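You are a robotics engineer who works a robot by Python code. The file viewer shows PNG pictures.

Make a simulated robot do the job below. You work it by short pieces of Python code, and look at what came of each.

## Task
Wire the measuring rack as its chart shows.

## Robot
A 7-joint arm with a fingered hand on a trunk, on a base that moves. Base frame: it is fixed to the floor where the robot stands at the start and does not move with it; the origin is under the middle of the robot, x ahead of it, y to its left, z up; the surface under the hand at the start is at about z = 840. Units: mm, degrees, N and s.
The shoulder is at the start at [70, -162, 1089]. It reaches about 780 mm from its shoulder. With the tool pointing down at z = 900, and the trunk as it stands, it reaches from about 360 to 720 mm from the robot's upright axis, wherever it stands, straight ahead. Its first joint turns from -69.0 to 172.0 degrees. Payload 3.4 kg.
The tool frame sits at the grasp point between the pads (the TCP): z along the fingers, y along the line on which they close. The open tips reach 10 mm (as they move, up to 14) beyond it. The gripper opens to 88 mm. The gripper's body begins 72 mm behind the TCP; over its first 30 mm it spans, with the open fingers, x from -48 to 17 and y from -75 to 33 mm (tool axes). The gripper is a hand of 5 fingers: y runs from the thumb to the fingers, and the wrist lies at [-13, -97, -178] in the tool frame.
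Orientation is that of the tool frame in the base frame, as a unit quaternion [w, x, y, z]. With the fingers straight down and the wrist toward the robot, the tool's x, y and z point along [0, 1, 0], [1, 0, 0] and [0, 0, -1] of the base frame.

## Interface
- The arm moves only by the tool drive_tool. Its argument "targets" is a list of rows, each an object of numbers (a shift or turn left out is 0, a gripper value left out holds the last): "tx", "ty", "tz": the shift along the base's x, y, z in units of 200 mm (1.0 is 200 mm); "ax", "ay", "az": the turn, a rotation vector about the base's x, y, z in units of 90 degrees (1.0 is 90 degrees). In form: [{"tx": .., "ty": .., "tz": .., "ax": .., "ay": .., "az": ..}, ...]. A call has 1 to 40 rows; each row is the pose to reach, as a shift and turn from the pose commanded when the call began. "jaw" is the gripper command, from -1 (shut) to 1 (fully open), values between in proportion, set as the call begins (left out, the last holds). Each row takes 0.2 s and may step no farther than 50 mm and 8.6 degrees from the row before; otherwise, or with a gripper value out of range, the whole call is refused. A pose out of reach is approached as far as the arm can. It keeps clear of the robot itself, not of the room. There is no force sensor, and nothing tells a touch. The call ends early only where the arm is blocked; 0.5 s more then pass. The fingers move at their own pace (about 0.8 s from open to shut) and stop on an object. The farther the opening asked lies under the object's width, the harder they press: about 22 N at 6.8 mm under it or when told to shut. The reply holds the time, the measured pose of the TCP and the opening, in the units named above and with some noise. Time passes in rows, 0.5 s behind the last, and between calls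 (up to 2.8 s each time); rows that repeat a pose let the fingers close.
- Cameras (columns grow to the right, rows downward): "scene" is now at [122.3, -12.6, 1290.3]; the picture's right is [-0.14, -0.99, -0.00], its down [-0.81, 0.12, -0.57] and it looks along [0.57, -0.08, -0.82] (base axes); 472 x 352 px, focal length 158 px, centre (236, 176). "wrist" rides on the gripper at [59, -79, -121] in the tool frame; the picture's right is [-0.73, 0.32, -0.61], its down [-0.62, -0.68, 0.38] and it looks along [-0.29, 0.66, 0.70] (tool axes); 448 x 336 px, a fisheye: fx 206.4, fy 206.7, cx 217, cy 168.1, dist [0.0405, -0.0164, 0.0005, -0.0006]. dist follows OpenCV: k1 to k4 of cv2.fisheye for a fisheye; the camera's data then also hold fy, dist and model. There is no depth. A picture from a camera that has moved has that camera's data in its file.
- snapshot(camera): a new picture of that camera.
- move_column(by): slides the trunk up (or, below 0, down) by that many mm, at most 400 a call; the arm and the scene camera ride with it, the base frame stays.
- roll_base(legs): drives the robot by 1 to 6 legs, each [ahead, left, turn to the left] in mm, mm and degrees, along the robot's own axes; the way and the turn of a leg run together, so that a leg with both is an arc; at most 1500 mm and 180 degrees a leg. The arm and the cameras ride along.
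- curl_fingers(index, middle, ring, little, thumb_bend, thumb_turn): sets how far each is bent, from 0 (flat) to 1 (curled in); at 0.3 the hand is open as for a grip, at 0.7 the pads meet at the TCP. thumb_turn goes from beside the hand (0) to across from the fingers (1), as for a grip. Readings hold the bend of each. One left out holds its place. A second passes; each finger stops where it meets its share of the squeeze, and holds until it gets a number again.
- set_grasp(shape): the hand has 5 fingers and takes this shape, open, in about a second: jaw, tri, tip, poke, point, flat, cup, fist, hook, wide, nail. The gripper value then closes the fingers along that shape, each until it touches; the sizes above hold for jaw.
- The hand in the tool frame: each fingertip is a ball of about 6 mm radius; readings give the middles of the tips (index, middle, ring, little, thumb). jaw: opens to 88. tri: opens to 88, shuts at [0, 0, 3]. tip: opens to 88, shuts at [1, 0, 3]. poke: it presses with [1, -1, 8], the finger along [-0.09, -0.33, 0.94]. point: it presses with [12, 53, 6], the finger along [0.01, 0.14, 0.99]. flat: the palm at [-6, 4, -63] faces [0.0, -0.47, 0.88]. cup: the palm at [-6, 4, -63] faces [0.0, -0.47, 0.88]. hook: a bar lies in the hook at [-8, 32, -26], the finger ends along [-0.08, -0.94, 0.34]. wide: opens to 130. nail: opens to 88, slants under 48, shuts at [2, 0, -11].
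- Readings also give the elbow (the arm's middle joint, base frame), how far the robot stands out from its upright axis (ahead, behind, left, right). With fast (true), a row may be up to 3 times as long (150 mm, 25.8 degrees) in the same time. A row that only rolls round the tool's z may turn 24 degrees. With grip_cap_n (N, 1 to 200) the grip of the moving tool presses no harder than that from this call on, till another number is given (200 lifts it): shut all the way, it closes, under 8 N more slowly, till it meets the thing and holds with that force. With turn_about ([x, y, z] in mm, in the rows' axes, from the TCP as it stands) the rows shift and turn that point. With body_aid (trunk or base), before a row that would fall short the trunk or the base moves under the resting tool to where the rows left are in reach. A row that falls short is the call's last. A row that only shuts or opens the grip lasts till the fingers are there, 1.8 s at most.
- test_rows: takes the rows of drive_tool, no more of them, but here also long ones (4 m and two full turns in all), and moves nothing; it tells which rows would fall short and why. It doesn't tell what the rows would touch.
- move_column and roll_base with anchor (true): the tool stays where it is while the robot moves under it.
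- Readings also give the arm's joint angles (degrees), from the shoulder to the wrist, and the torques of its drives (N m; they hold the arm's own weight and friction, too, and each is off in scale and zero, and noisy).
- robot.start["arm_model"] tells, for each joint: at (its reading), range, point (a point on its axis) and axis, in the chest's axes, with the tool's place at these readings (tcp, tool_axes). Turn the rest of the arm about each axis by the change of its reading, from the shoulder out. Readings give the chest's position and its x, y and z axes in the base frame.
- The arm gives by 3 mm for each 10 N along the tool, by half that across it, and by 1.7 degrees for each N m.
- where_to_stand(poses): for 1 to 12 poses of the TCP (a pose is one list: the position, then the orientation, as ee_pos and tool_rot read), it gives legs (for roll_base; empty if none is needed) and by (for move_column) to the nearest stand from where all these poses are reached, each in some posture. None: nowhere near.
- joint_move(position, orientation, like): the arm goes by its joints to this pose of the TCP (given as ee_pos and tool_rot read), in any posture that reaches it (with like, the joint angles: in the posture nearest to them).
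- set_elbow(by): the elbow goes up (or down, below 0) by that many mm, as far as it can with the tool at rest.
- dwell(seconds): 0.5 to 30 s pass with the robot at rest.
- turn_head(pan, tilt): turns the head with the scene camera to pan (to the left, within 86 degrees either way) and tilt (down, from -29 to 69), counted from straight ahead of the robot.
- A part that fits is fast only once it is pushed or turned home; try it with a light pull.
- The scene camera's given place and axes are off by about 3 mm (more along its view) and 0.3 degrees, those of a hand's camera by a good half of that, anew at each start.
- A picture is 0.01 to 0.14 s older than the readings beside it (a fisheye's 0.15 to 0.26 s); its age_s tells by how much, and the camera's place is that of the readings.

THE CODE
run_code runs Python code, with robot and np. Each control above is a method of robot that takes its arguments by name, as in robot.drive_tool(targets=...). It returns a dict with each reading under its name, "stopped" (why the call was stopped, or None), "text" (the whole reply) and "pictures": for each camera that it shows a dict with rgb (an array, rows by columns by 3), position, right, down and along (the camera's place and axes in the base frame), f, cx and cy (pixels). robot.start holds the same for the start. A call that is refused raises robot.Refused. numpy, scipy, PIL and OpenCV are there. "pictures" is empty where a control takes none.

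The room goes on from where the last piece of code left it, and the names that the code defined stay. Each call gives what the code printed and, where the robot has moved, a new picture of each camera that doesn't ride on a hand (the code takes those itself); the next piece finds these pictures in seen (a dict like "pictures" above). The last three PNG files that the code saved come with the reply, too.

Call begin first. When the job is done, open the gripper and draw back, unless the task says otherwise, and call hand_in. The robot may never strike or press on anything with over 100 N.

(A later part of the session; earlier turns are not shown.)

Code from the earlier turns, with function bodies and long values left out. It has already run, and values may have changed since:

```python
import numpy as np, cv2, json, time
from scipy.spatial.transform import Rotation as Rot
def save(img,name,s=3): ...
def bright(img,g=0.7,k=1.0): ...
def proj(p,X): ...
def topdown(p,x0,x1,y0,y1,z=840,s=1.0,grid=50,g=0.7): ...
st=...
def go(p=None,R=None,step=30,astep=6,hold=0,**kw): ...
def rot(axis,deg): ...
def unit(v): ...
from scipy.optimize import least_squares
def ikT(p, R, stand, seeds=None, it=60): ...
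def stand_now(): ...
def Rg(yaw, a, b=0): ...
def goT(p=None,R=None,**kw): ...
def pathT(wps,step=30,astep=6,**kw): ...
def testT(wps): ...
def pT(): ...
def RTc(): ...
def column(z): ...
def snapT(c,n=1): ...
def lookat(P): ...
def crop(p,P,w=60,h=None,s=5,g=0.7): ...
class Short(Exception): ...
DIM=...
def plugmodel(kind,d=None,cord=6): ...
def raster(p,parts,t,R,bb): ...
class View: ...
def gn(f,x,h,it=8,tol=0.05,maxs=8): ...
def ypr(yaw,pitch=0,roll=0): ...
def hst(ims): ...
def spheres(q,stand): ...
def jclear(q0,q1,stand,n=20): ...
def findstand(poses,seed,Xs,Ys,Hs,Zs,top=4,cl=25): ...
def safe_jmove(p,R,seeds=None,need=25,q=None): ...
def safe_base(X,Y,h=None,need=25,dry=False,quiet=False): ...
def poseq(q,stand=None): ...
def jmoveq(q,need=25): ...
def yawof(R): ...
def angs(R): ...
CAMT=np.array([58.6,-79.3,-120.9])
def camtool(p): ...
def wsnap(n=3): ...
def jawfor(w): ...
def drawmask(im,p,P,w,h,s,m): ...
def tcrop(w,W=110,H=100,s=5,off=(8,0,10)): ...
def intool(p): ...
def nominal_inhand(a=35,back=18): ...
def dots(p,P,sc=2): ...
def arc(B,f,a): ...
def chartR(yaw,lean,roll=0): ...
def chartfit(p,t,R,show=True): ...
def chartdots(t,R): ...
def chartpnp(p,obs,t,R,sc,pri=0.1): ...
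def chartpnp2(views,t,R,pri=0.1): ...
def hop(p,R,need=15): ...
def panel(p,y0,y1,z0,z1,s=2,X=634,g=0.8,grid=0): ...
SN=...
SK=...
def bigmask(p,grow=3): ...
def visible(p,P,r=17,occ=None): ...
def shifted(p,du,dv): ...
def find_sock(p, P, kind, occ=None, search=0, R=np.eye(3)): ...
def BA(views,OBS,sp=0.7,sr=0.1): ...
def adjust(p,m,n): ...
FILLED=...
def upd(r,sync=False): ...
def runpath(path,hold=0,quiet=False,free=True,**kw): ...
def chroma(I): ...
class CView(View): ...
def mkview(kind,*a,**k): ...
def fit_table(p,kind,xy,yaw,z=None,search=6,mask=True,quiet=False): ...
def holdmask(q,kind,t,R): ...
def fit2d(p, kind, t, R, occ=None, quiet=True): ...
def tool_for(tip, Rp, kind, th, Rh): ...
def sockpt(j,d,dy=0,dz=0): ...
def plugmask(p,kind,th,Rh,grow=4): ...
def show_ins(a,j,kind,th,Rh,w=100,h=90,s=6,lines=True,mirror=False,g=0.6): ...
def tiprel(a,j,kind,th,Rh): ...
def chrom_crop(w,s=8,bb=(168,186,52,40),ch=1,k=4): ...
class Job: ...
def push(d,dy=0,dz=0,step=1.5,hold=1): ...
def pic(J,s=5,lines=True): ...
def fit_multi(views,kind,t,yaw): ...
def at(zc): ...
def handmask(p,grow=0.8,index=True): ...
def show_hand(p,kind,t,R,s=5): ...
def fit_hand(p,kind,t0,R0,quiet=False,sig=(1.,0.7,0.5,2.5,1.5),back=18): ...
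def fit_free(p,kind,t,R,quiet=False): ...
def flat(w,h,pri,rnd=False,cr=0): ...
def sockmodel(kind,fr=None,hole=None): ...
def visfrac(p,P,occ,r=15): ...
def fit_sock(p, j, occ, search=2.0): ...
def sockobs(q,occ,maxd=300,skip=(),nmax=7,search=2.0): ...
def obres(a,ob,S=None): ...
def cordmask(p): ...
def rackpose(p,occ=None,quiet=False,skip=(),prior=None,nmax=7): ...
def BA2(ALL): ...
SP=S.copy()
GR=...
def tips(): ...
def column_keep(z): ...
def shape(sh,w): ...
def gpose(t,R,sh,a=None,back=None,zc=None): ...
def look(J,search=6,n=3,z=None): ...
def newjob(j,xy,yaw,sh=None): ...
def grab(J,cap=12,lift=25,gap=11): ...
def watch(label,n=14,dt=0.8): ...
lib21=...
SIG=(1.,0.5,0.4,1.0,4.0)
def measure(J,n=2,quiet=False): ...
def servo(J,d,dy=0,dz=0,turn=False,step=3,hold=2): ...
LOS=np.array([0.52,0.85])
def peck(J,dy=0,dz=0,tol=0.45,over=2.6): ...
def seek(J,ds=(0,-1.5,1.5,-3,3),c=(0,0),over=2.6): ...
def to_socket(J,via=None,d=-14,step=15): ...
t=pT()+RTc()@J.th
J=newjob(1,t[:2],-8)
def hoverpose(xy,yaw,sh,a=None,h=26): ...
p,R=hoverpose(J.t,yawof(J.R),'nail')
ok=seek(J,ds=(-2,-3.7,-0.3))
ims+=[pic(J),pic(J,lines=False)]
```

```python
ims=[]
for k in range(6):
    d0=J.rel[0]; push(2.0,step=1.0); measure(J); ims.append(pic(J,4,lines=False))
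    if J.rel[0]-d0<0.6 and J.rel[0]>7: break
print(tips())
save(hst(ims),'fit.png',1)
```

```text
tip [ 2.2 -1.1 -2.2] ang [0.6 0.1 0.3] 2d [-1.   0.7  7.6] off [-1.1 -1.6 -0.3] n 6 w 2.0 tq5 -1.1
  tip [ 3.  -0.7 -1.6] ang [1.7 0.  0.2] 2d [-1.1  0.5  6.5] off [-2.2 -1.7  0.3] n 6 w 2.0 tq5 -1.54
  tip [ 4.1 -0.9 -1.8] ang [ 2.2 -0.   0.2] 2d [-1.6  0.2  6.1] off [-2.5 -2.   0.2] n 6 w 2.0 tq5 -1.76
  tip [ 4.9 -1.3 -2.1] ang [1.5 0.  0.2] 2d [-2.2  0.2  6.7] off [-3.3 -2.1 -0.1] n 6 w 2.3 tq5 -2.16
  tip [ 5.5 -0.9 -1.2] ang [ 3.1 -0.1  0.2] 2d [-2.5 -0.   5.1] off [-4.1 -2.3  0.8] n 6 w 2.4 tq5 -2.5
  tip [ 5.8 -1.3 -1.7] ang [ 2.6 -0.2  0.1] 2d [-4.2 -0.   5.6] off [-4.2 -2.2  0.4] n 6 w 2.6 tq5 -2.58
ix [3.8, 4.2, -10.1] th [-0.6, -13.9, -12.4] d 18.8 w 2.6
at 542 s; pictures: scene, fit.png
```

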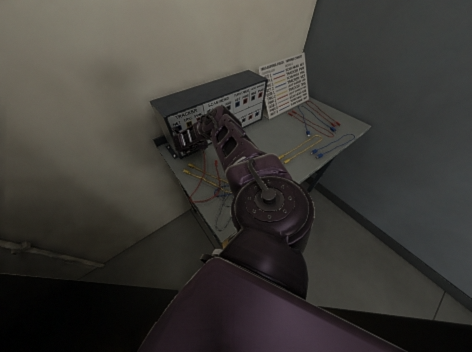

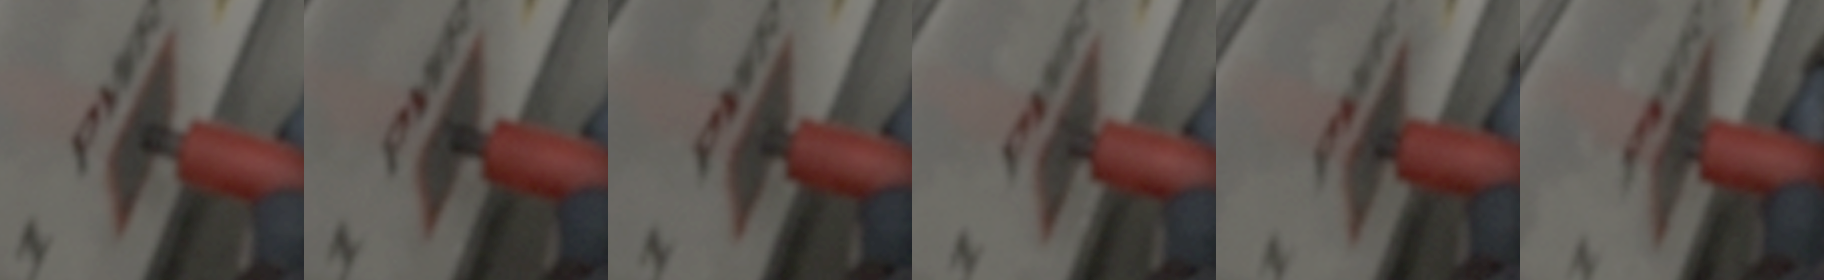

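```python
go(hold=2,jaw=-1,grip_cap_n=200,quiet=True,free=False); measure(J); ims=[]
for k in range(4):
    d0=J.rel[0]; push(1.7,step=1.0); measure(J); ims.append(pic(J,5,lines=False)); print(tips(),st.last['joint torques'])
    if J.rel[0]>8.8 or J.x2[0]<-9: break
save(hst(ims),'fit.png',1); print(J.a['position'])
```

```text
tip [ 7.5 -1.2 -2. ] ang [ 0.4 -0.1  0.2] 2d [-4.3  0.5  7.6] off [-2.6 -1.2  0.1] n 6 w 2.2 tq5 -2.07
  tip [12.  -1.2 -1.3] ang [-0.1  0.2  0.2] 2d [-1.3  1.2  8.1] off [-3.  -1.   0.4] n 4 w 1.6 tq5 -2.18
ix [2.3, 4.9, -10.3] th [1.5, -13.1, -10.7] d 18.0 w 1.6 [12.07, 1.72, 2.67, -3.8, -2.18, -0.33, 0.19]
[ 613.52  518.64 1023.74]
at 544 s; pictures: scene, fit.png
```

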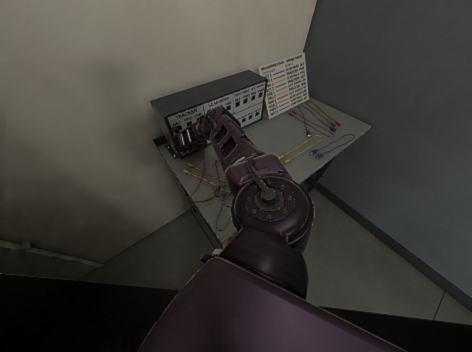

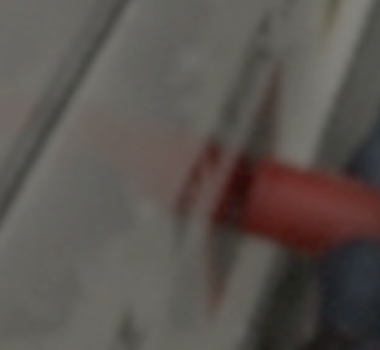

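```python
def state(label,J,s=6):
    I=wsnap(3); a=rackpose(I,bigmask(I)|plugmask(I,J.kind,J.th,J.Rh,6),quiet=True,nmax=6)
    print(label,'cmdX %.1f'%pT()[0],'true',(camtool(a)[0]).round(1),'tq',st.last['joint torques'][:6],tips())
    im=crop(a,sockpt(J.j,-12),70,56,s,0.6); c=proj(a,sockpt(J.j,-12))
    for q in plugmodel(J.kind)[2:3]:
        uv=(proj(a,q['v']@RK.T+SP[J.j])-c+[35,28])*s; cv2.polylines(im,[cv2.convexHull(uv.round().astype(np.int32))],True,(0,255,0),1)
    return im
ims=[state('now',J)]
push(1.5,step=1); ims.append(state('pushed',J))
push(-5,step=1.5); ims.append(state('neutral',J))
push(-3,step=1); ims.append(state('pull',J))
save(hst(ims),'fit.png',1)
```

```text
now cmdX 629.5 true [626.  438.5 890.5] tq [12.07, 1.72, 2.67, -3.8, -2.18, -0.33] ix [2.3, 4.9, -10.3] th [1.5, -13.1, -10.7] d 18.0 w 1.6
pushed cmdX 631.0 true [626.9 438.5 890.6] tq [12.16, 2.27, 2.45, -4.46, -2.44, -0.6] ix [2.3, 4.9, -10.3] th [1.5, -13.1, -10.7] d 18.0 w 1.7
neutral cmdX 626.0 true [625.9 438.7 890.4] tq [10.43, 1.94, 2.04, -2.64, -1.05, 0.34] ix [3.0, 3.9, -10.0] th [3.0, -13.2, -10.1] d 17.1 w 1.2
pull cmdX 623.0 true [624.6 439.1 889.9] tq [8.74, 2.98, 0.9, -1.29, 0.01, 0.89] ix [3.0, 3.9, -10.0] th [2.4, -14.2, -10.9] d 18.1 w 0.8
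at 547 s; pictures: scene, fit.png
```

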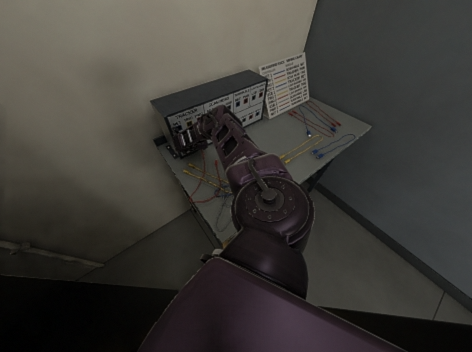

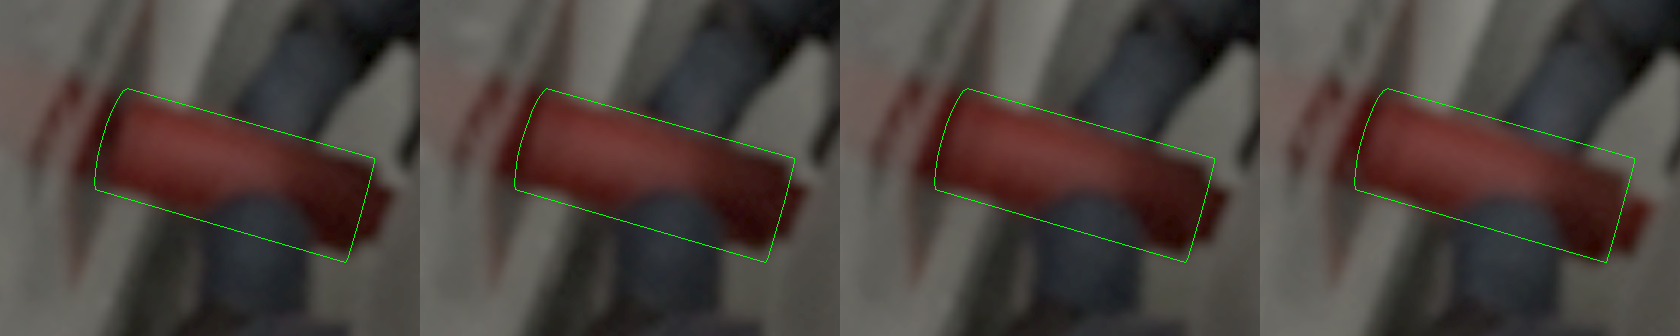

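```python
push(9.3,step=1.5); ims=[state('pushed',J)]
push(-5.5,step=2); go(hold=3,jaw=jawfor(24),quiet=True,free=False); ims.append(state('open',J))
goT(pT()+[-6,0,14],step=6,quiet=True,free=False); goT(pT()+[-30,-8,10],step=12,hold=2); ims.append(state('back',J))
w=wsnap(4); a=rackpose(w,skip=(1,))
def seated(a,j,quiet=False):
    kind=SK[j]; parts=plugmodel(kind)[:3]; occ=bigmask(a).copy()
    # hide all that lies beyond the shoulder, where the reflection is
    c=proj(a,sockpt(j,-3.5)); d=unit(proj(a,sockpt(j,5))-c); yy,xx=np.mgrid[:336,:448]; occ|=((xx-c[0])*d[0]+(yy-c[1])*d[1])>0
    P=lambda x:(sockpt(j,x[0],x[1]),RK@ypr(x[2]))
    x=np.zeros(3)
    for k in range(2):
        vw=mkview(kind,a,parts,*P(x),margin=4,occ=occ,sig=1.05)
        if k: vw.reweight(parts,*P(x),k=10)
        x,r,Hs=gn(lambda x:vw.res(parts,*P(x)).ravel(),x,[.3,.3,1])
    if not quiet: print('seated',SN[j],'depth,across,turn',x.round(2))
    return x
seated(a,1)
FILLED[1]=True
save(hst(ims),'fit.png',1); save(bright(w['rgb']),'wrist.png',2)
```

```text
pushed cmdX 632.3 true [626.9 438.4 891.3] tq [13.81, 2.57, 2.36, -5.39, -3.05, -0.46] ix [2.4, 4.7, -8.9] th [1.7, -12.7, -11.6] d 17.6 w 0.9
open cmdX 626.8 true [627.3 438.1 890.8] tq [10.03, 2.05, 1.68, -2.23, -0.62, 0.26] ix [1.1, 17.6, -10.3] th [2.4, -19.1, -11.4] d 36.7 w 24.4
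t 553.0 posT [590.8 431.4 915.6] err [0.1 0.1 1.5] rerr [-0.1 -0.1 -0.3] q [  84   62 -124   74 -134   69   -8] elb [ 308  431 1219] w 24.3 chz 1250.9
back cmdX 590.8 true [591.2 430.8 914.5] tq [8.55, 0.62, 1.98, -1.4, -0.46, 0.18] ix [1.1, 17.6, -10.3] th [2.4, -19.1, -11.4] d 36.7 w 24.3
rackpose [11, 12, 0, 13, 2, 3, 14] [ 0.53  0.05 -1.04  0.01  0.09  0.01] sd [0.14 0.11 0.11] chi 0.52
seated PWR 1 depth,across,turn [ 0.81 -0.09  0.28]
at 553 s; pictures: scene, fit.png, wrist.png
```

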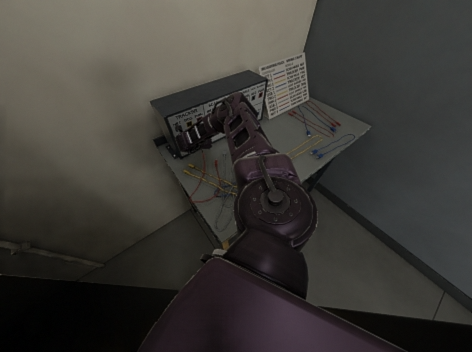

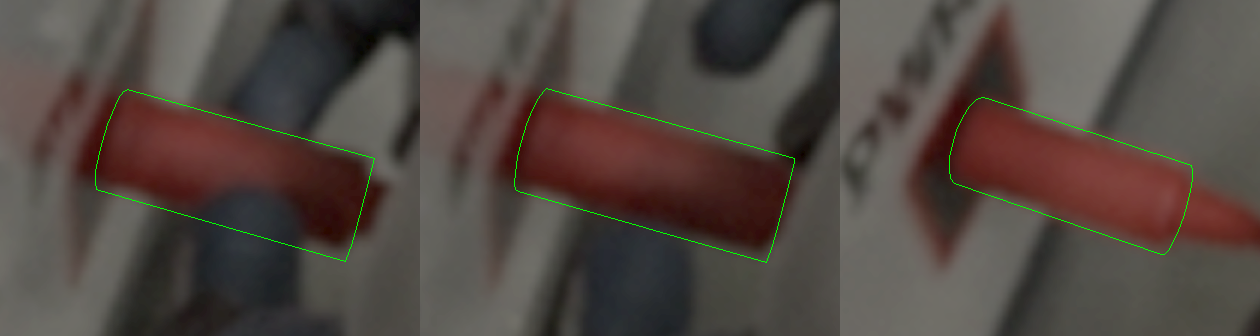

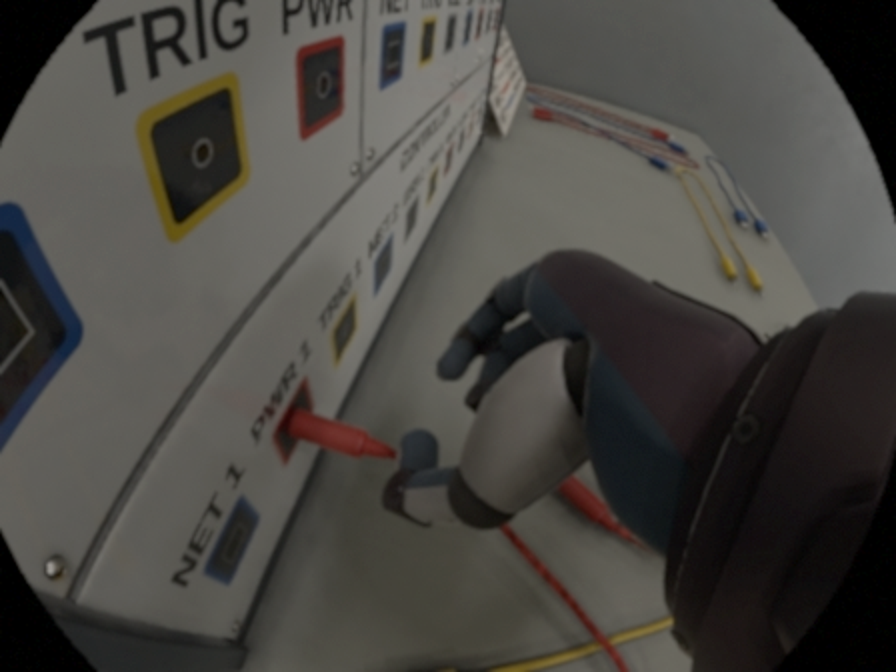

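```python
lib22='''
def hoverpose(xy,yaw,sh,a=None,h=26):
    R=ypr(yaw); p,Rt=gpose(np.array([xy[0],xy[1],846.]),R,sh,a); return p+R@np.array([-24,-10,h]),Rt
def sockcrop(a,j,s=5):
    im=crop(a,sockpt(j,-12),70,56,s,0.6); c=proj(a,sockpt(j,-12))
    for q in plugmodel(SK[j])[2:3]:
        uv=(proj(a,q['v']@RK.T+sockpt(j,0.5))-c+[35,28])*s; cv2.polylines(im,[cv2.convexHull(uv.round().astype(np.int32))],True,(0,255,0),1)
    return im
def seated(a,j,quiet=False,x0=0.,occ=None):
    kind=SK[j]; parts=plugmodel(kind)[:3]; occ=(bigmask(a) if occ is None else occ).copy()
    c=proj(a,sockpt(j,-5.5+min(x0,0))); d=unit(proj(a,sockpt(j,5))-c); yy,xx=np.mgrid[:336,:448]; occ|=((xx-c[0])*d[0]+(yy-c[1])*d[1])>0
    P=lambda x:(sockpt(j,x[0],x[1]),RK@ypr(x[2]))
    x=np.array([x0,0,0.])
    for k in range(2):
        vw=mkview(kind,a,parts,*P(x),margin=4,occ=occ,sig=1.05)
        if k: vw.reweight(parts,*P(x),k=10)
        x,r,Hs=gn(lambda x:vw.res(parts,*P(x)).ravel(),x,[.3,.3,1])
    if not quiet: print('seated',SN[j],'depth,across,turn',x.round(2))
    return x
def state(label,J):
    I=wsnap(2); a=rackpose(I,bigmask(I)|plugmask(I,J.kind,J.th,J.Rh,7),quiet=True,nmax=5,skip=(J.j,)); J.a=a
    J.give=(pT()-camtool(a)[0])[0]+J.off0[0]; J.hx=camtool(a)[0][0]
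    print('  ',label,'handX %.1f give %.1f'%(J.hx,J.give),'off',a['off'].round(1),'tq45',st.last['joint torques'][3:5],'camX %.0f'%a['position'][0],'w',st.last['grip_width'])
    if a['position'][0]>SP[J.j,0]-20 and a['position'][2]<1115 and a['position'][1]<565: raise Short('camera near panel')
    return sockcrop(a,J.j)
def home(J,give=5.0,extra=9):
    J.off0=J.log[-2][0]['off'].copy(); J.off0[0]+=0.5
    hx0=camtool(J.a)[0][0]; need=DIM[J.kind][3]+0.8-J.rel[0]; J.hx0,J.need=hx0,need
    go(hold=2,jaw=-1,grip_cap_n=200,quiet=True,free=False); ims=[]
    push(min(need,6),step=1.2); state('push',J)
    for k in range(9):
        if J.hx-hx0>need+extra or (J.give>give and J.hx-hx0>need) or J.give>give+2.5: break
        push(2.0,step=1.0); im=state('push',J)
    print('advanced %.1f of %.1f'%(J.hx-hx0,need))
    return [sockcrop(J.a,J.j)]
def finish(J,pull=3.2,w=None):
    g=J.give; push(-g-pull,step=1.5); ims=[state('pull',J)]
    push(pull+min(g,4.5),step=1.5); state('press',J)
    push(-J.give,step=2); go(hold=3,jaw=jawfor(w or DIM[J.kind][1]+11),quiet=True,free=False)
    goT(pT()+[-6,0,15],step=6,quiet=True,free=False); goT(pT()+[-32,-12,10],step=12,hold=2,quiet=True)
    a=rackpose(wsnap(4),skip=(J.j,),quiet=True); x=seated(a,J.j); J.seat=x; J.a=a; ims.append(sockcrop(a,J.j))
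    if x[0]>-0.6: FILLED[J.j]=float(x[0])
    return ims
'''
open('lib22.py','w').write(lib22); exec(lib22)
GR['tip']['a']=40
pk=[hoverpose([268,208],-110,'tip'),gpose(np.array([268,208,846.]),ypr(-110),'tip')]
res=findstand(pk,[[72,22,-126,68,-58,77,74]],(-200,-110),(300,450,600,705),(0,28,50),(1250,1350),top=5)
ins=[([575,497.5,915],Rg(0,40)),([625,497.5,903],Rg(0,40))]
res=findstand(ins,[[76,30,-115,50,-135,55,-30]],(-140,-100),(705,),(15,28,40),(1250,1300,1350),top=3,cl=5)
```

```text
9.3 50 (-110, 450, 50, 1350) [  40.   70. -109.   72.  -60.   72.   66.] [  32.   67. -105.   62.  -58.   71.   59.]
8.0 50 (-110, 600, 50, 1250) [  30.   94. -105.   79.  -61.   73.   48.] [ 14.  88. -95.  68. -55.  70.  41.]
7.0 50 (-110, 600, 50, 1350) [  20.   73. -107.   53.  -48.   69.   39.] [  10.   63. -101.   32.  -44.   74.   28.]
6.8 50 (-110, 705, 50, 1250) [  15.   87. -111.   55.  -41.   69.   21.] [  -3.   76. -100.   34.  -33.   74.   12.]
6.1 50 (-110, 300, 50, 1350) [  55.   55. -116.   71.  -55.   75.   80.] [  49.   54. -113.   64.  -55.   74.   75.]
17.6 36 (-140, 705, 40, 1300) [  63.   67. -110.   67. -144.   63.    2.] [  60.   55. -109.   40. -134.   51.  -10.]
16.9 36 (-100, 705, 28, 1350) [  64.   49. -118.   63. -146.   64.    9.] [  59.   36. -115.   32. -136.   50.   -6.]
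16.6 36 (-100, 705, 40, 1350) [  56.   64. -112.   69. -147.   63.   14.] [  54.   54. -111.   45. -139.   52.    3.]
at 553 s; pictures: none, as the robot has not moved
```

```python
lib23='''
GR['tip']['a']=40
def lowest(q0,q1,stand):
    return min(spheres(q0+(q1-q0)*k,stand)[1][2] for k in np.linspace(0,1,15))
def travel(stand,p,R,seed,up=70):
    # empty hand: go to stand, and to the pose `up` mm over p
    q,e,m,el,wr=ikT(np.array(p)+[0,0,up],R,stand,seed)
    if e>1.5: raise Short('no ik')
    if pT()[0]>560 and pT()[2]<1130: goT([550,pT()[1],max(pT()[2],930)],quiet=True)
    s=stand_now(); low=min(lowest(st.q,q,s),poseq(q)[0][2]); zc=float(np.clip(max(s[3]+(1010-low),stand[3]+80),s[3],1445))
    if zc>s[3]+5: upd(robot.move_column(by=zc-s[3]),True)
    try:
        c=jclear(st.q,q,stand_now())
        if c[0][0]<25: raise Short('x')
        jmoveq(q); safe_base(*stand[:3],quiet=True,need=15)
    except Short as ex:
        print('base first',ex); safe_base(*stand[:3],quiet=True,need=15); jmoveq(q)
    column(stand[3])
'''
open('lib23.py','w').write(lib23); exec(lib23)
J=newjob(0,[268,208],-110)
p,R=hoverpose(J.t,-110,'tip')
travel((-110,600,50,1260),p,R,[[30,94,-105,79,-61,73,48]])
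goT(p+[0,0,10],R,hold=2,jaw=None) if False else None
shape('tip',27); goT(p+[0,0,10],R,hold=2)
w=wsnap(3); save(hst([topdown(w,200,320,160,280,z=846,s=5,grid=10),cv2.resize(bright(w['rgb']),None,fx=1.7,fy=1.7)]),'top.png',1)
```

```text
jmove [-19. 106. -66.  88. -48.  66.  42.] ((np.float64(79.77286068869566), 'rack', 25), array([ 132.,  225., 1009.]), array([ 550.,  429., 1130.]))
t 561.2 posT [ 132.1  225.6 1130.7] err [-0.2 -0.2  0.3] rerr [ 0.1 -0.   0.3] q [-18 106 -67  89 -49  66  42] elb [ 209  332 1500] w 24.3 chz 1443.8
t 566.4 posT [279.8 251.6 945. ] err [0. 0. 0.] rerr [0. 0. 0.] q [-18 106 -67  89 -49  66  42] elb [ 311  377 1318] w 24.3 chz 1260.3
t 570.1 posT [270.6 253.1 888.2] err [-1.3 -0.1  0.5] rerr [0. 0. 0.] q [-19  95 -62  81 -55  67  47] elb [ 308  365 1262] w 26.9 chz 1260.3
at 570 s; pictures: scene, top.png
```

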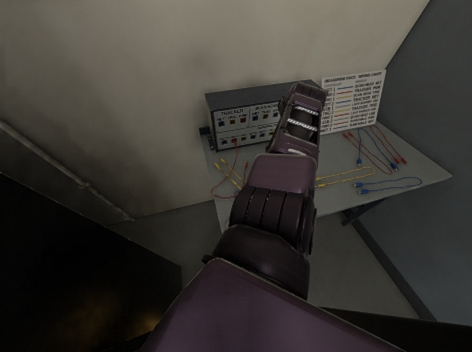

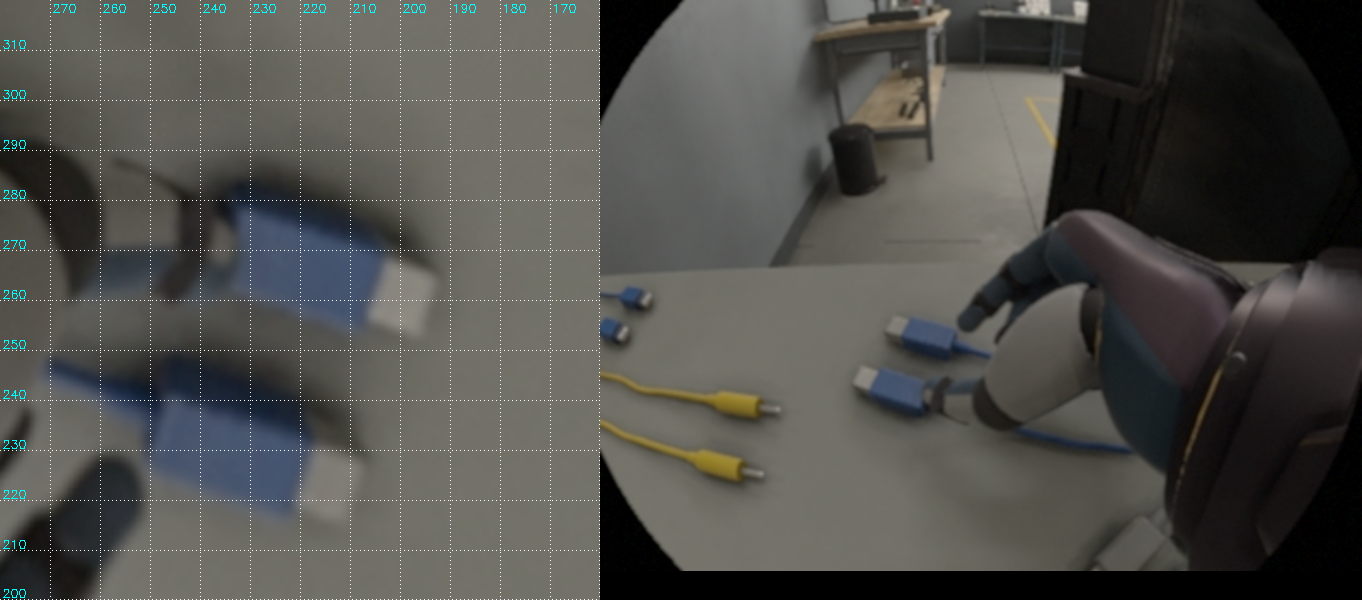

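```python
J.t=np.array([265,206,846.]); J.R=ypr(-106); ims=[look(J,search=3)]
ims+=grab(J,cap=200)
goT(pT()+[15,10,60],step=15)
s=stand_now()
for p in ([400,330,950],[430,380,950],[460,400,950]):
    q,e,m,el,wr=ikT(p,Rg(0,40),s,[[40,90,-105,80,-145,60,0]]); print(q.round(),round(e,1),round(m,1),jclear(st.q,q,s))
save(hst(ims),'fit.png',1)
```

```text
fit net [264.8 207.3 846.5] -108.3 rms 2.3
fit net [264.5 207.9 846.5] -107.6 rms 2.7
off [-1.5  0.1 -0.5] ix [-0.3, 17.7, 3.0] th [-0.1, -19.9, 3.2] d 37.6 w 27.7
shut ix [0.1, 11.5, 3.2] th [0.7, -11.6, 1.2] d 23.2 w 11.2
fit net [263.2 207.4 846.5] -105.6 rms 2.1
pinch in plug [-19.6   1.9   3.2] true-cmd [-1.  -0.2 -0.9]
lift ix [0.1, 11.5, 3.2] th [0.2, -10.9, 2.2] d 22.4 w 11.1
inhand 2d [-0.2   0.27  1.07] -> dx [-0.2 -0.1 -0.   0.6 -0.6] tip [22.45  1.   24.36] yaw,a [ 1.7 39.3]
t 579.5 posT [286.7 237.2 936.5] err [ 0.  -0.1 -0.1] rerr [-0.  -0.1 -0.1] q [-20 104 -66  85 -50  66  40] elb [ 314  376 1303] w 11.1 chz 1260.3
[  -5.  108.  -76.  127. -163.   72.   51.] 0.0 1.2 ((np.float64(88.70322754286212), 'table', 25), array([283., 196., 939.]), array([400., 330., 961.]))
[ -21.  108.  -51.  126. -152.   75.   46.] 0.0 5.7 ((np.float64(88.70322754286212), 'table', 25), array([285., 222., 939.]), array([430., 380., 951.]))
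[ -21.  106.  -43.  121. -147.   76.   38.] 0.0 5.2 ((np.float64(87.98091561687329), 'table', 25), array([286., 232., 938.]), array([460., 400., 950.]))
at 580 s; pictures: scene, fit.png
```

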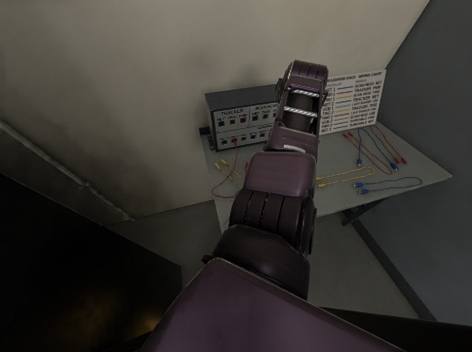

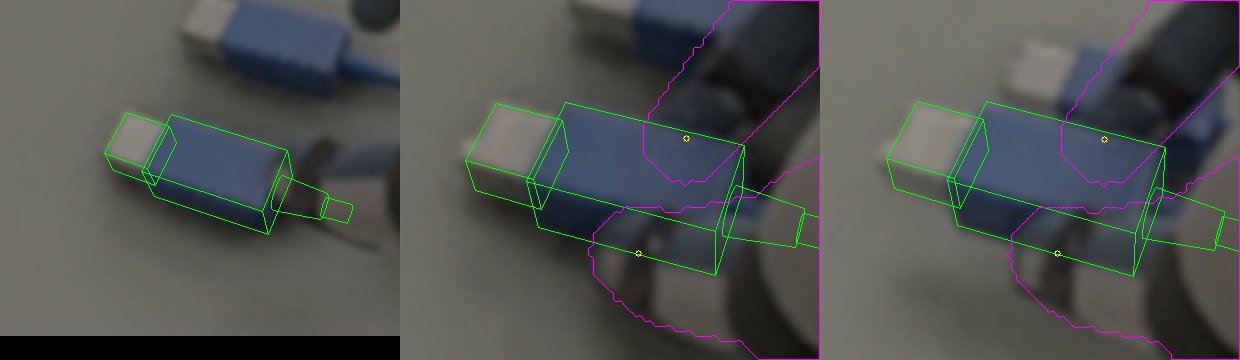

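```python
safe_jmove([470,410,950],Rg(8,40),[[40,90,-105,80,-145,60,0]],need=20)
safe_base(-125,703,40)
q,e,m,el,wr=ikT([520,480,930],Rg(0,40),stand_now(),[[63,67,-110,67,-144,63,2]]); print(q.round(),e,m)
safe_jmove([520,480,930],Rg(0,40),q=q,need=20)
column_keep(1300)
w=wsnap(3); J.th,J.Rh=fit_hand(w,J.kind,J.th0,J.Rh0,back=J.back,sig=SIG)
lookat([450,450,840]); s=snapT('scene',2)
save(hst([cv2.resize(bright(w['rgb']),None,fx=1.7,fy=1.7),show_hand(w,J.kind,J.th,J.Rh)]),'fit.png',1)
```

```text
jmove [  -7.  104.  -56.  121. -155.   75.   31.] ((np.float64(80.7297050438226), 'table', 25), array([286., 229., 931.]), array([470., 410., 950.]))
t 582.8 posT [470.  408.9 949.2] err [-0.  -1.1 -0.8] rerr [ 0.3 -0.1  0.1] q [  -8  105  -56  122 -155   74   33] elb [ 310  374 1312] w 11.1 chz 1257.6
base [-122.7  698.9   40. ]
t 585.3 posT [410.  411.7 950.7] err [0. 0. 0.] rerr [0. 0. 0.] q [  -8  106  -56  122 -155   74   33] elb [ 244  403 1314] w 11.1 chz 1256.6
[  56.   84.  -95.   99. -151.   79.    4.] 2.7157762524703366e-13 1.5062583182313602
jmove [  56.   84.  -95.   99. -151.   79.    4.] ((np.float64(71.54140492622378), 'table', 25), array([410., 407., 922.]), array([520., 480., 953.]))
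t 587.6 posT [519.2 480.6 930.8] err [-0.8  0.6  0.8] rerr [-0.1 -0.2  0.1] q [  46   84  -84   99 -152   80    4] elb [ 266  419 1219] w 11.4 chz 1260.6
t 589.1 posT [521.  479.8 928.6] err [ 1.  -0.2 -1.4] rerr [-0.1 -0.3 -0. ] q [  43   79  -86   93 -154   77    8] elb [ 267  430 1238] w 11.2 chz 1296.0
inhand 2d [-0.53 -1.74 -2.82] -> dx [-0.7  0.7 -0.4 -0.4  3.4] tip [21.35 -1.98 24.68] yaw,a [ 5.8 40.4]
at 591 s; pictures: scene, fit.png
```

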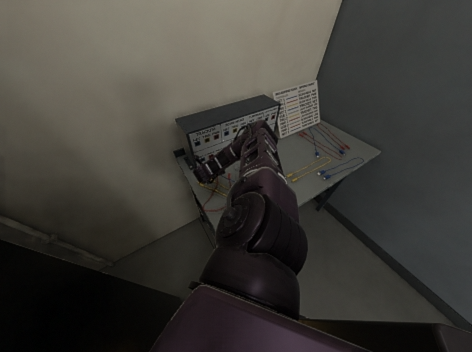

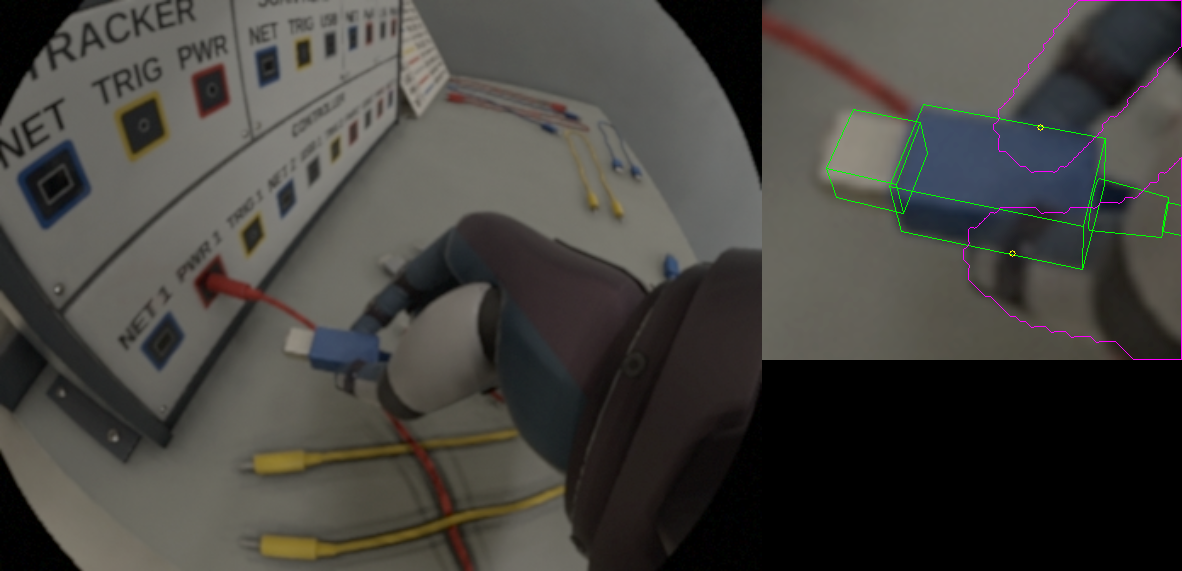

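```python
def holdmask(q,kind,t,R):
    q=dict(q); q['hold']=False; f=np.array(q['tips']).copy()
    f[0,1]+=2.0; f[4,1]-=(2.2 if f[0,2]<-5 else 0.5); q['tips']=f
    a=handmask(q,grow=1.2,index=False); b=handmask(q,grow=1.2)
    sil=raster(q,plugmodel(kind)[2:],t,R,(150,140,120,110))[1]; s=np.zeros(a.shape,bool); s[140:250,150:270]=cv2.erode((sil>0.9).astype(np.uint8),np.ones((5,5),np.uint8))>0
    return a|(b&~s)
def fit_free(p,kind,t,R,quiet=False,back=18,sig=(2,1.,1.,10,10,6),mode=None):
    q=intool(p); parts=plugmodel(kind); n=5 if kind in('trig','pwr') else 6; c0=np.array([-back,0,0.]); pin=t+R@c0; sig=np.array(sig,float)
    def P(x):
        R1=R@Rot.from_rotvec(np.radians([x[5] if n==6 else 0,-x[3],x[4]])).as_matrix(); return pin+R@x[:3]-R1@c0,R1
    x=np.zeros(n)
    for k in range(4):
        vw=(mode or (lambda *a,**k:mkview(kind,*a,**k)))(q,parts,*P(x),margin=4,occ=holdmask(q,kind,*P(x)),sig=1.05)
        if k: vw.reweight(parts,*P(x),k=10)
        x,r,H=gn(lambda x:np.r_[vw.res(parts,*P(x)).ravel(),x/sig[:n]*15],x,[.3,.3,.3,1,1,1.5][:n],it=8)
    t1,R1=P(x); e=vw.reweight(parts,t1,R1)
    if not quiet: print('free: along,y,z,pitch,yaw,roll',x.round(1),'tip',(t1+R1@[DIM[kind][3],0,0]).round(1),'rms %.1f'%e)
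    return t1,R1
ims=[tcrop(J.w0,84,72,5),tcrop(w,84,72,5)]
for mode in (None,View):
    for p in (J.w0,w): t1,R1=fit_free(p,'net',J.th0,J.Rh0,back=J.back,mode=mode)
    ims.append(show_hand(w,'net',t1,R1))
print(tips()); save(hst(ims),'fit.png',1)
```

```text
free: along,y,z,pitch,yaw,roll [-0.1  0.3  0.6 -3.6 -1.4  0.5] tip [21.4  1.1 25.7] rms 2.0
free: along,y,z,pitch,yaw,roll [ -0.   -0.1  -1.9   3.7   4.7 -13.5] tip [22.  -2.1 24.7] rms 4.5
free: along,y,z,pitch,yaw,roll [ 0.7 -0.3 -0.2 -2.9 -1.6  0.5] tip [21.8  1.7 26.6] rms 4.1
free: along,y,z,pitch,yaw,roll [ 0.   0.7 -0.1  1.7  7.1 -5.6] tip [22.5 -4.  23.9] rms 5.6
ix [1.1, 11.1, 3.4] th [2.5, -12.8, 2.5] d 24.0 w 11.1
at 591 s; pictures: fit.png
```

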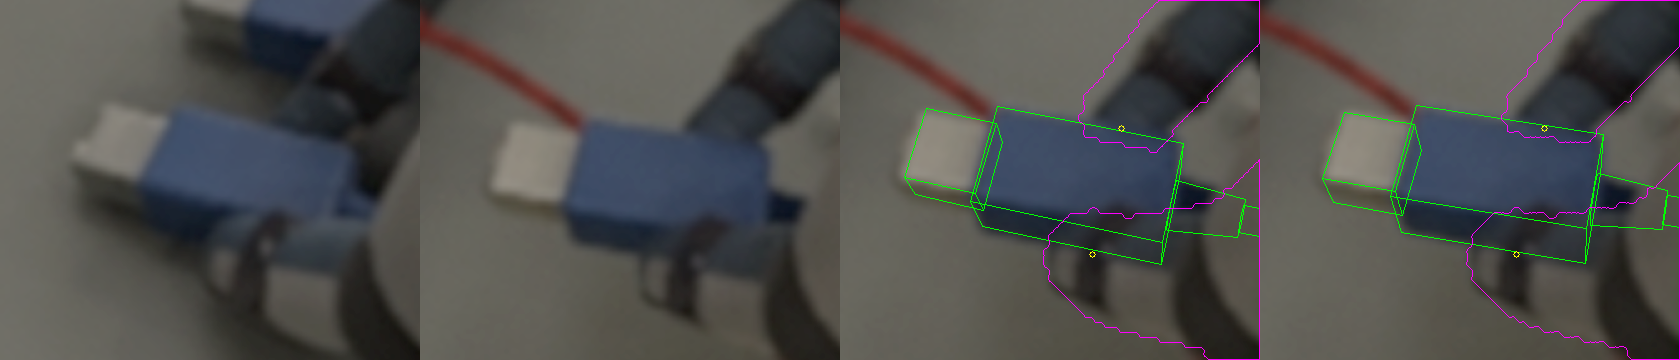

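```python
def fit_multi6(p,kind,t,R,back=18,starts=None,sig=(2,1.,1.,15,12,8),wl=0.7,top=3,quiet=False):
    q=intool(p); parts=plugmodel(kind); n=5 if kind in('trig','pwr') else 6; c0=np.array([-back,0,0.]); pin=t+R@c0; sig=np.array(sig,float)
    def P(x):
        R1=R@Rot.from_rotvec(np.radians([x[5] if n==6 else 0,-x[3],x[4]])).as_matrix(); return pin+R@x[:3]-R1@c0,R1
    t1,R1,_=fit2d(p,kind,t,R); kw={} if kind=='usb' else dict(wl=wl)
    vw=mkview(kind,q,parts,t1,R1,margin=5,occ=holdmask(q,kind,t1,R1),sig=1.05,**kw); out=[]
    uv=proj(q,t1)
    for pit,rol in (starts or [(a,b) for a in (-8,0,8,16) for b in (0,-8)]):
        x=np.array([0,0,0,pit,0,rol])[:n].astype(float)
        s=least_squares(lambda y:np.r_[proj(q,P(np.r_[y[0],0,0,pit,y[1],rol][:n])[0])-uv],np.zeros(2)); x[0],x[4]=s.x
        vw.w[:]=1
        for k in range(2):
            if k: vw.reweight(parts,*P(x),k=12)
            x,r,H=gn(lambda x:np.r_[vw.res(parts,*P(x)).ravel(),x/sig[:n]*12],x,[.3,.3,.3,1.2,1.2,1.5][:n],it=8)
        e=np.linalg.norm(vw.res(parts,*P(x),full=True)[vw.m]-vw.y,axis=1); out.append((float((144*np.log(1+(e/12)**2)).sum()+((x/sig[:n]*12)**2).sum()),x))
    out.sort(key=lambda o:o[0])
    if not quiet:
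        for c,x in out[:top]: print('  cost %.0f along,y,z,pitch,yaw,roll'%c,x.round(1),'tip',(P(x)[0]+P(x)[1]@[DIM[kind][3],0,0]).round(1))
    st.vw=vw
    return P(out[0][1])
t0=time.time()
t1,R1=fit_multi6(J.w0,'net',J.th0,J.Rh0,J.back); im0=show_hand(J.w0,'net',t1,R1,7)
t1,R1=fit_multi6(w,'net',J.th0,J.Rh0,J.back,top=6); print(time.time()-t0)
save(hst([im0,show_hand(w,'net',t1,R1,7),tcrop(w,70,60,8)]),'fit.png',1)
```

```text
cost 23036 along,y,z,pitch,yaw,roll [-0.1  0.5  1.1 -3.3 -1.5  1.2] tip [21.8  0.9 25.2]
  cost 23036 along,y,z,pitch,yaw,roll [-0.2  0.5  1.2 -3.6 -1.4  1.4] tip [21.7  0.8 25.2]
  cost 23039 along,y,z,pitch,yaw,roll [-0.1  0.6  1.2 -3.6 -1.6  1.3] tip [21.7  0.9 25.2]
  cost 53800 along,y,z,pitch,yaw,roll [  0.2  -0.   -1.7   4.3   5.6 -12.2] tip [22.4 -2.7 24.5]
  cost 53824 along,y,z,pitch,yaw,roll [  0.2   0.   -1.7   3.6   5.3 -12.4] tip [22.3 -2.5 24.7]
  cost 53879 along,y,z,pitch,yaw,roll [  0.3  -0.1  -1.9   3.7   5.5 -11.8] tip [22.2 -2.4 24.9]
  cost 53884 along,y,z,pitch,yaw,roll [  0.3  -0.1  -1.9   4.1   5.6 -12.2] tip [22.3 -2.6 24.6]
  cost 53924 along,y,z,pitch,yaw,roll [  0.2  -0.   -1.8   4.6   5.7 -12.4] tip [22.5 -2.7 24.4]
  cost 54048 along,y,z,pitch,yaw,roll [  0.1   0.2  -1.4   4.1   5.5 -12.3] tip [22.5 -2.8 24.2]
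12.406583070755005
at 591 s; pictures: fit.png
```

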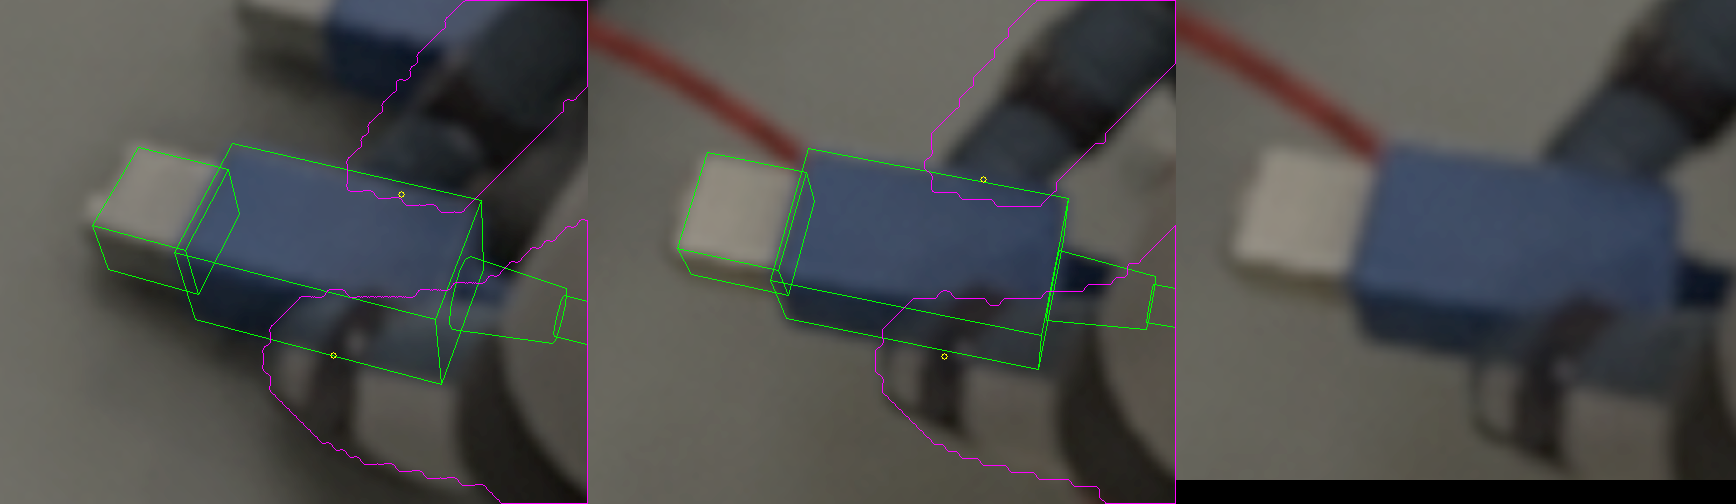

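```python
J.th0,J.Rh0=t1,R1; J.th,J.Rh=t1,R1
p,R=tool_for(sockpt(0,-14),RK,J.kind,J.th,J.Rh); print(testT([(p-[15,0,0],R),(p,R)]),p+R@CAMT)
to_socket(J)
t2,R2=fit_multi6(J.a,'net',J.th0,J.Rh0,J.back,starts=[(0,0),(4,0),(-4,0)],top=2)
save(hst([pic(J,6),show_hand(J.a,'net',t2,R2,6),cv2.resize(bright(J.a['rgb']),None,fx=1.3,fy=1.3)]),'fit.png',1)
```

```text
every row is in reach [ 581.49  551.53 1053.89]
t 593.0 posT [593.5 499.  909. ] err [-0.1  0.2  0.7] rerr [-0.1  0.  -0. ] q [  49   68  -80   63 -136   65   -9] elb [ 295  484 1203] w 10.8 chz 1296.0
  tip [-13.2  -5.4   0.6] ang [-10.    0.4  -0.2] 2d [ 1.3  2.7 10.1] off [ 0.   0.1 -0.8] n 6 w 10.8 tq5 -0.78
  tip [-6.  -0.3 -0.6] ang [ 0.5  0.  -0.1] 2d [1.3 2.5 9.5] off [-0.2  0.  -1.6] n 6 w 10.8 tq5 -0.53
  cost 52104 along,y,z,pitch,yaw,roll [ 1.9 -0.7 -1.3  3.9 -7.4  9.6] tip [25.1  1.8 24.6]
  cost 52114 along,y,z,pitch,yaw,roll [ 1.9 -0.8 -1.6  4.  -7.5  9.7] tip [25.   1.9 24.8]
at 596 s; pictures: scene, fit.png
```

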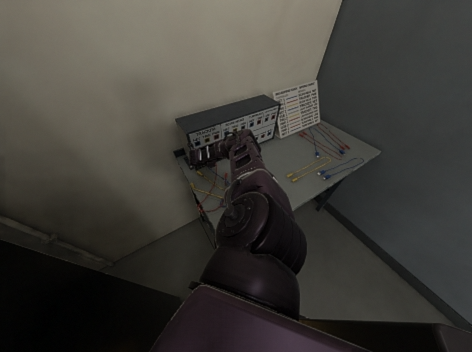

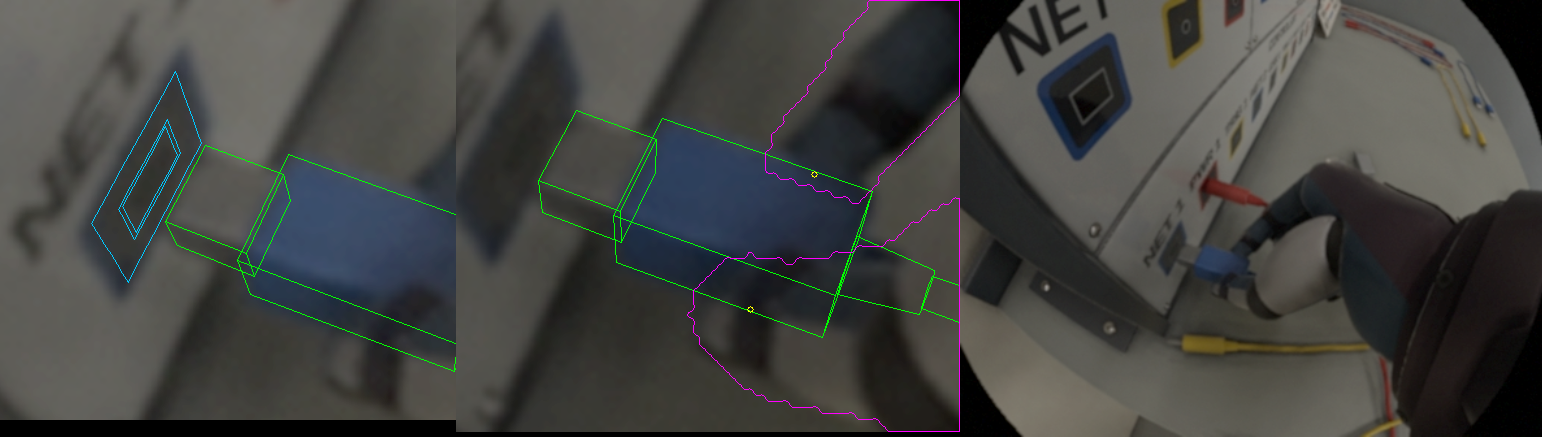

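```python
lib24='''
def fit_track(p,kind,t0,R0,back=18,x0=None):
    # the plug swings about the tool's z through the pinch, and shifts with the fingertips
    q=intool(p); parts=plugmodel(kind); c0=np.array([-back,0,0.]); pin=t0+R0@c0
    def P(x):
        R=rot([0,0,1],x[2]+1e-9)@R0; return pin+R0[:,0]*x[0]+np.array([0,x[1],0])-R@c0,R
    x=np.zeros(3) if x0 is None else np.array(x0); kw={} if kind=='usb' else dict(wl=0.5)
    for k in range(3):
        t,R=P(x); vw=mkview(kind,q,parts,t,R,margin=5 if k==0 else 3,occ=holdmask(q,kind,t,R),sig=1.05,**kw)
        if k: vw.reweight(parts,t,R,k=10)
        x,r,H=gn(lambda x:np.r_[vw.res(parts,*P(x)).ravel(),x[1]*25],x,[.3,.3,1.],it=7)
    st.x2=x; st.vw=vw; st.rms=vw.reweight(parts,*P(x))
    return P(x)
def measure(J,n=2,quiet=False):
    I=wsnap(n); J.th,J.Rh=fit_track(I,J.kind,J.th0,J.Rh0,J.back,getattr(J,'x2',None)); x2=st.x2; rms=st.rms
    a=rackpose(I,bigmask(I)|plugmask(I,J.kind,J.th,J.Rh,3),quiet=True,prior=J.off,nmax=6); J.a=a; J.off=a['off'] if J.off is None else (a['off']*2+J.off)/3
    J.rel,J.ang=tiprel(a,J.j,J.kind,J.th,J.Rh); J.x2=x2; J.log.append((a,J.th.copy(),J.Rh.copy(),pT(),RTc(),x2))
    if not quiet: print('  tip',J.rel.round(1),'ang',J.ang.round(1),'trk',x2.round(1),'rms %.0f'%rms,'off',a['off'].round(1),'n',len(a['ob']),'w',st.last['grip_width'],'tq5',st.last['joint torques'][4])
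    f=st.last['fingertips']
    if np.linalg.norm(np.array(f[0])-f[4])<DIM[J.kind][1]+2.5 or f[0][1]<f[4][1]: raise Short('plug lost? '+tips())
    return J.rel
def Rwant(J):
    # tool orientation that makes the plug square with the socket; round plugs keep the hand's roll
    R=RK@J.Rh.T
    if J.kind in('trig','pwr'):
        y=R[:,1]; R=rot(RK[:,0],np.degrees(np.arcsin(y[2]))+getattr(J,'roll',0))@R
    return R
def servo(J,d,dy=0,dz=0,turn=False,step=3,hold=2):
    tt,Rt=camtool(J.a); tl=J.th+J.Rh@[DIM[J.kind][3],0,0]
    dR=Rwant(J)@Rt.T if turn else np.eye(3)
    tip_now=tt+Rt@tl; Rn=dR@RTc(); pn=pT()+RTc()@tl+(sockpt(J.j,d,dy,dz)-tip_now)-Rn@tl
    cam=pn+Rn@CAMT
    if cam[2]<1115 and cam[1]<565 and cam[0]+(DIM[J.kind][3]-d)>SP[J.j,0]-24: raise Short('camera too near the panel %s'%cam.round())
    goT(pn,Rn,step=step,astep=2.5,hold=hold,quiet=True,free=False)
def peck(J,dy=0,dz=0,tol=0.5,over=2.6):
    for k in range(5):
        big=np.abs(J.ang[:2 if J.kind in('trig','pwr') else 3]).max()>3.5 and k<3
        servo(J,-4.5 if big else -2.5,dy,dz,hold=1,turn=big); measure(J,quiet=True)
        if np.hypot(J.rel[1]-dy,J.rel[2]-dz)<tol and -3.8<J.rel[0]<-1.2: break
    r0=J.rel.copy()
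    push(over-J.rel[0],step=1.5,hold=2); print('peck aim',np.round([dy,dz],1),'from',r0.round(1),end=''); measure(J)
    return J.rel[0]>1.1
def seek(J,ds=(0,-1.5,1.5,-3,3),c=(0,0),over=2.6):
    for d in ds:
        v=-unit((SP[J.j]-J.a['position'])[1:]); dy,dz=np.array(c)+v*d
        if peck(J,dy,dz,over=over): J.d=d; return True
        push(-over-3.5,step=3); measure(J,quiet=True)
    return False
'''
open('lib24.py','w').write(lib24); exec(lib24)
J.th0,J.Rh0=t2,R2; J.x2=None
measure(J); servo(J,-6,turn=True); measure(J)
ok=seek(J,ds=(0,-1.7,1.7,-3.4))
print('entered',ok); save(hst([pic(J,6),pic(J,6,lines=False)]),'fit.png',1)
```

```text
tip [-5.8  0.  -0.7] ang [2.1 2.7 9.6] trk [ 0.  0. -0.] rms 4 off [-0.2  0.  -1.6] n 6 w 10.8 tq5 -0.53
  tip [-5.8 -0.8  0.2] ang [-0.1 -0.1  0.3] trk [-0.2 -0.2  0. ] rms 5 off [ 0.5 -1.7 -1.1] n 6 w 10.8 tq5 -0.58
peck aim [0. 0.] from [-2.6  0.3  0.1]  tip [-0.7 -0.3  0.7] ang [ 1.1 -0.1 -0.3] trk [-1.5 -0.3 -1.3] rms 5 off [-1.7 -1.7 -1.3] n 5 w 10.8 tq5 -1.39
peck aim [-0.8 -1.5] from [-0.  -4.8 -1.8]  tip [-0.1 -4.4 -0.2] ang [ 4.  -0.3 -2.3] trk [ 0.7 -0.   9.3] rms 4 off [-0.1 -0.9 -0.5] n 6 w 9.8 tq5 -1.07
peck aim [0.9 1.4] from [-2.7  1.9  1.3]  tip [-0.8  3.9  1.9] ang [-3.1 -0.   1.9] trk [-1.5 -0.6 -0.9] rms 4 off [-1.4 -1.2 -1.9] n 5 w 10.7 tq5 -1.27
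peck aim [-1.6 -3. ] from [-2.8 -1.7 -2.3]  tip [-0.7 -0.4 -1.9] ang [ 1.2 -0.1 -0.6] trk [-1.4 -0.6 -0.6] rms 4 off [-1.7 -2.1 -0.5] n 6 w 10.4 tq5 -1.34
entered False
at 634 s; pictures: scene, fit.png
```

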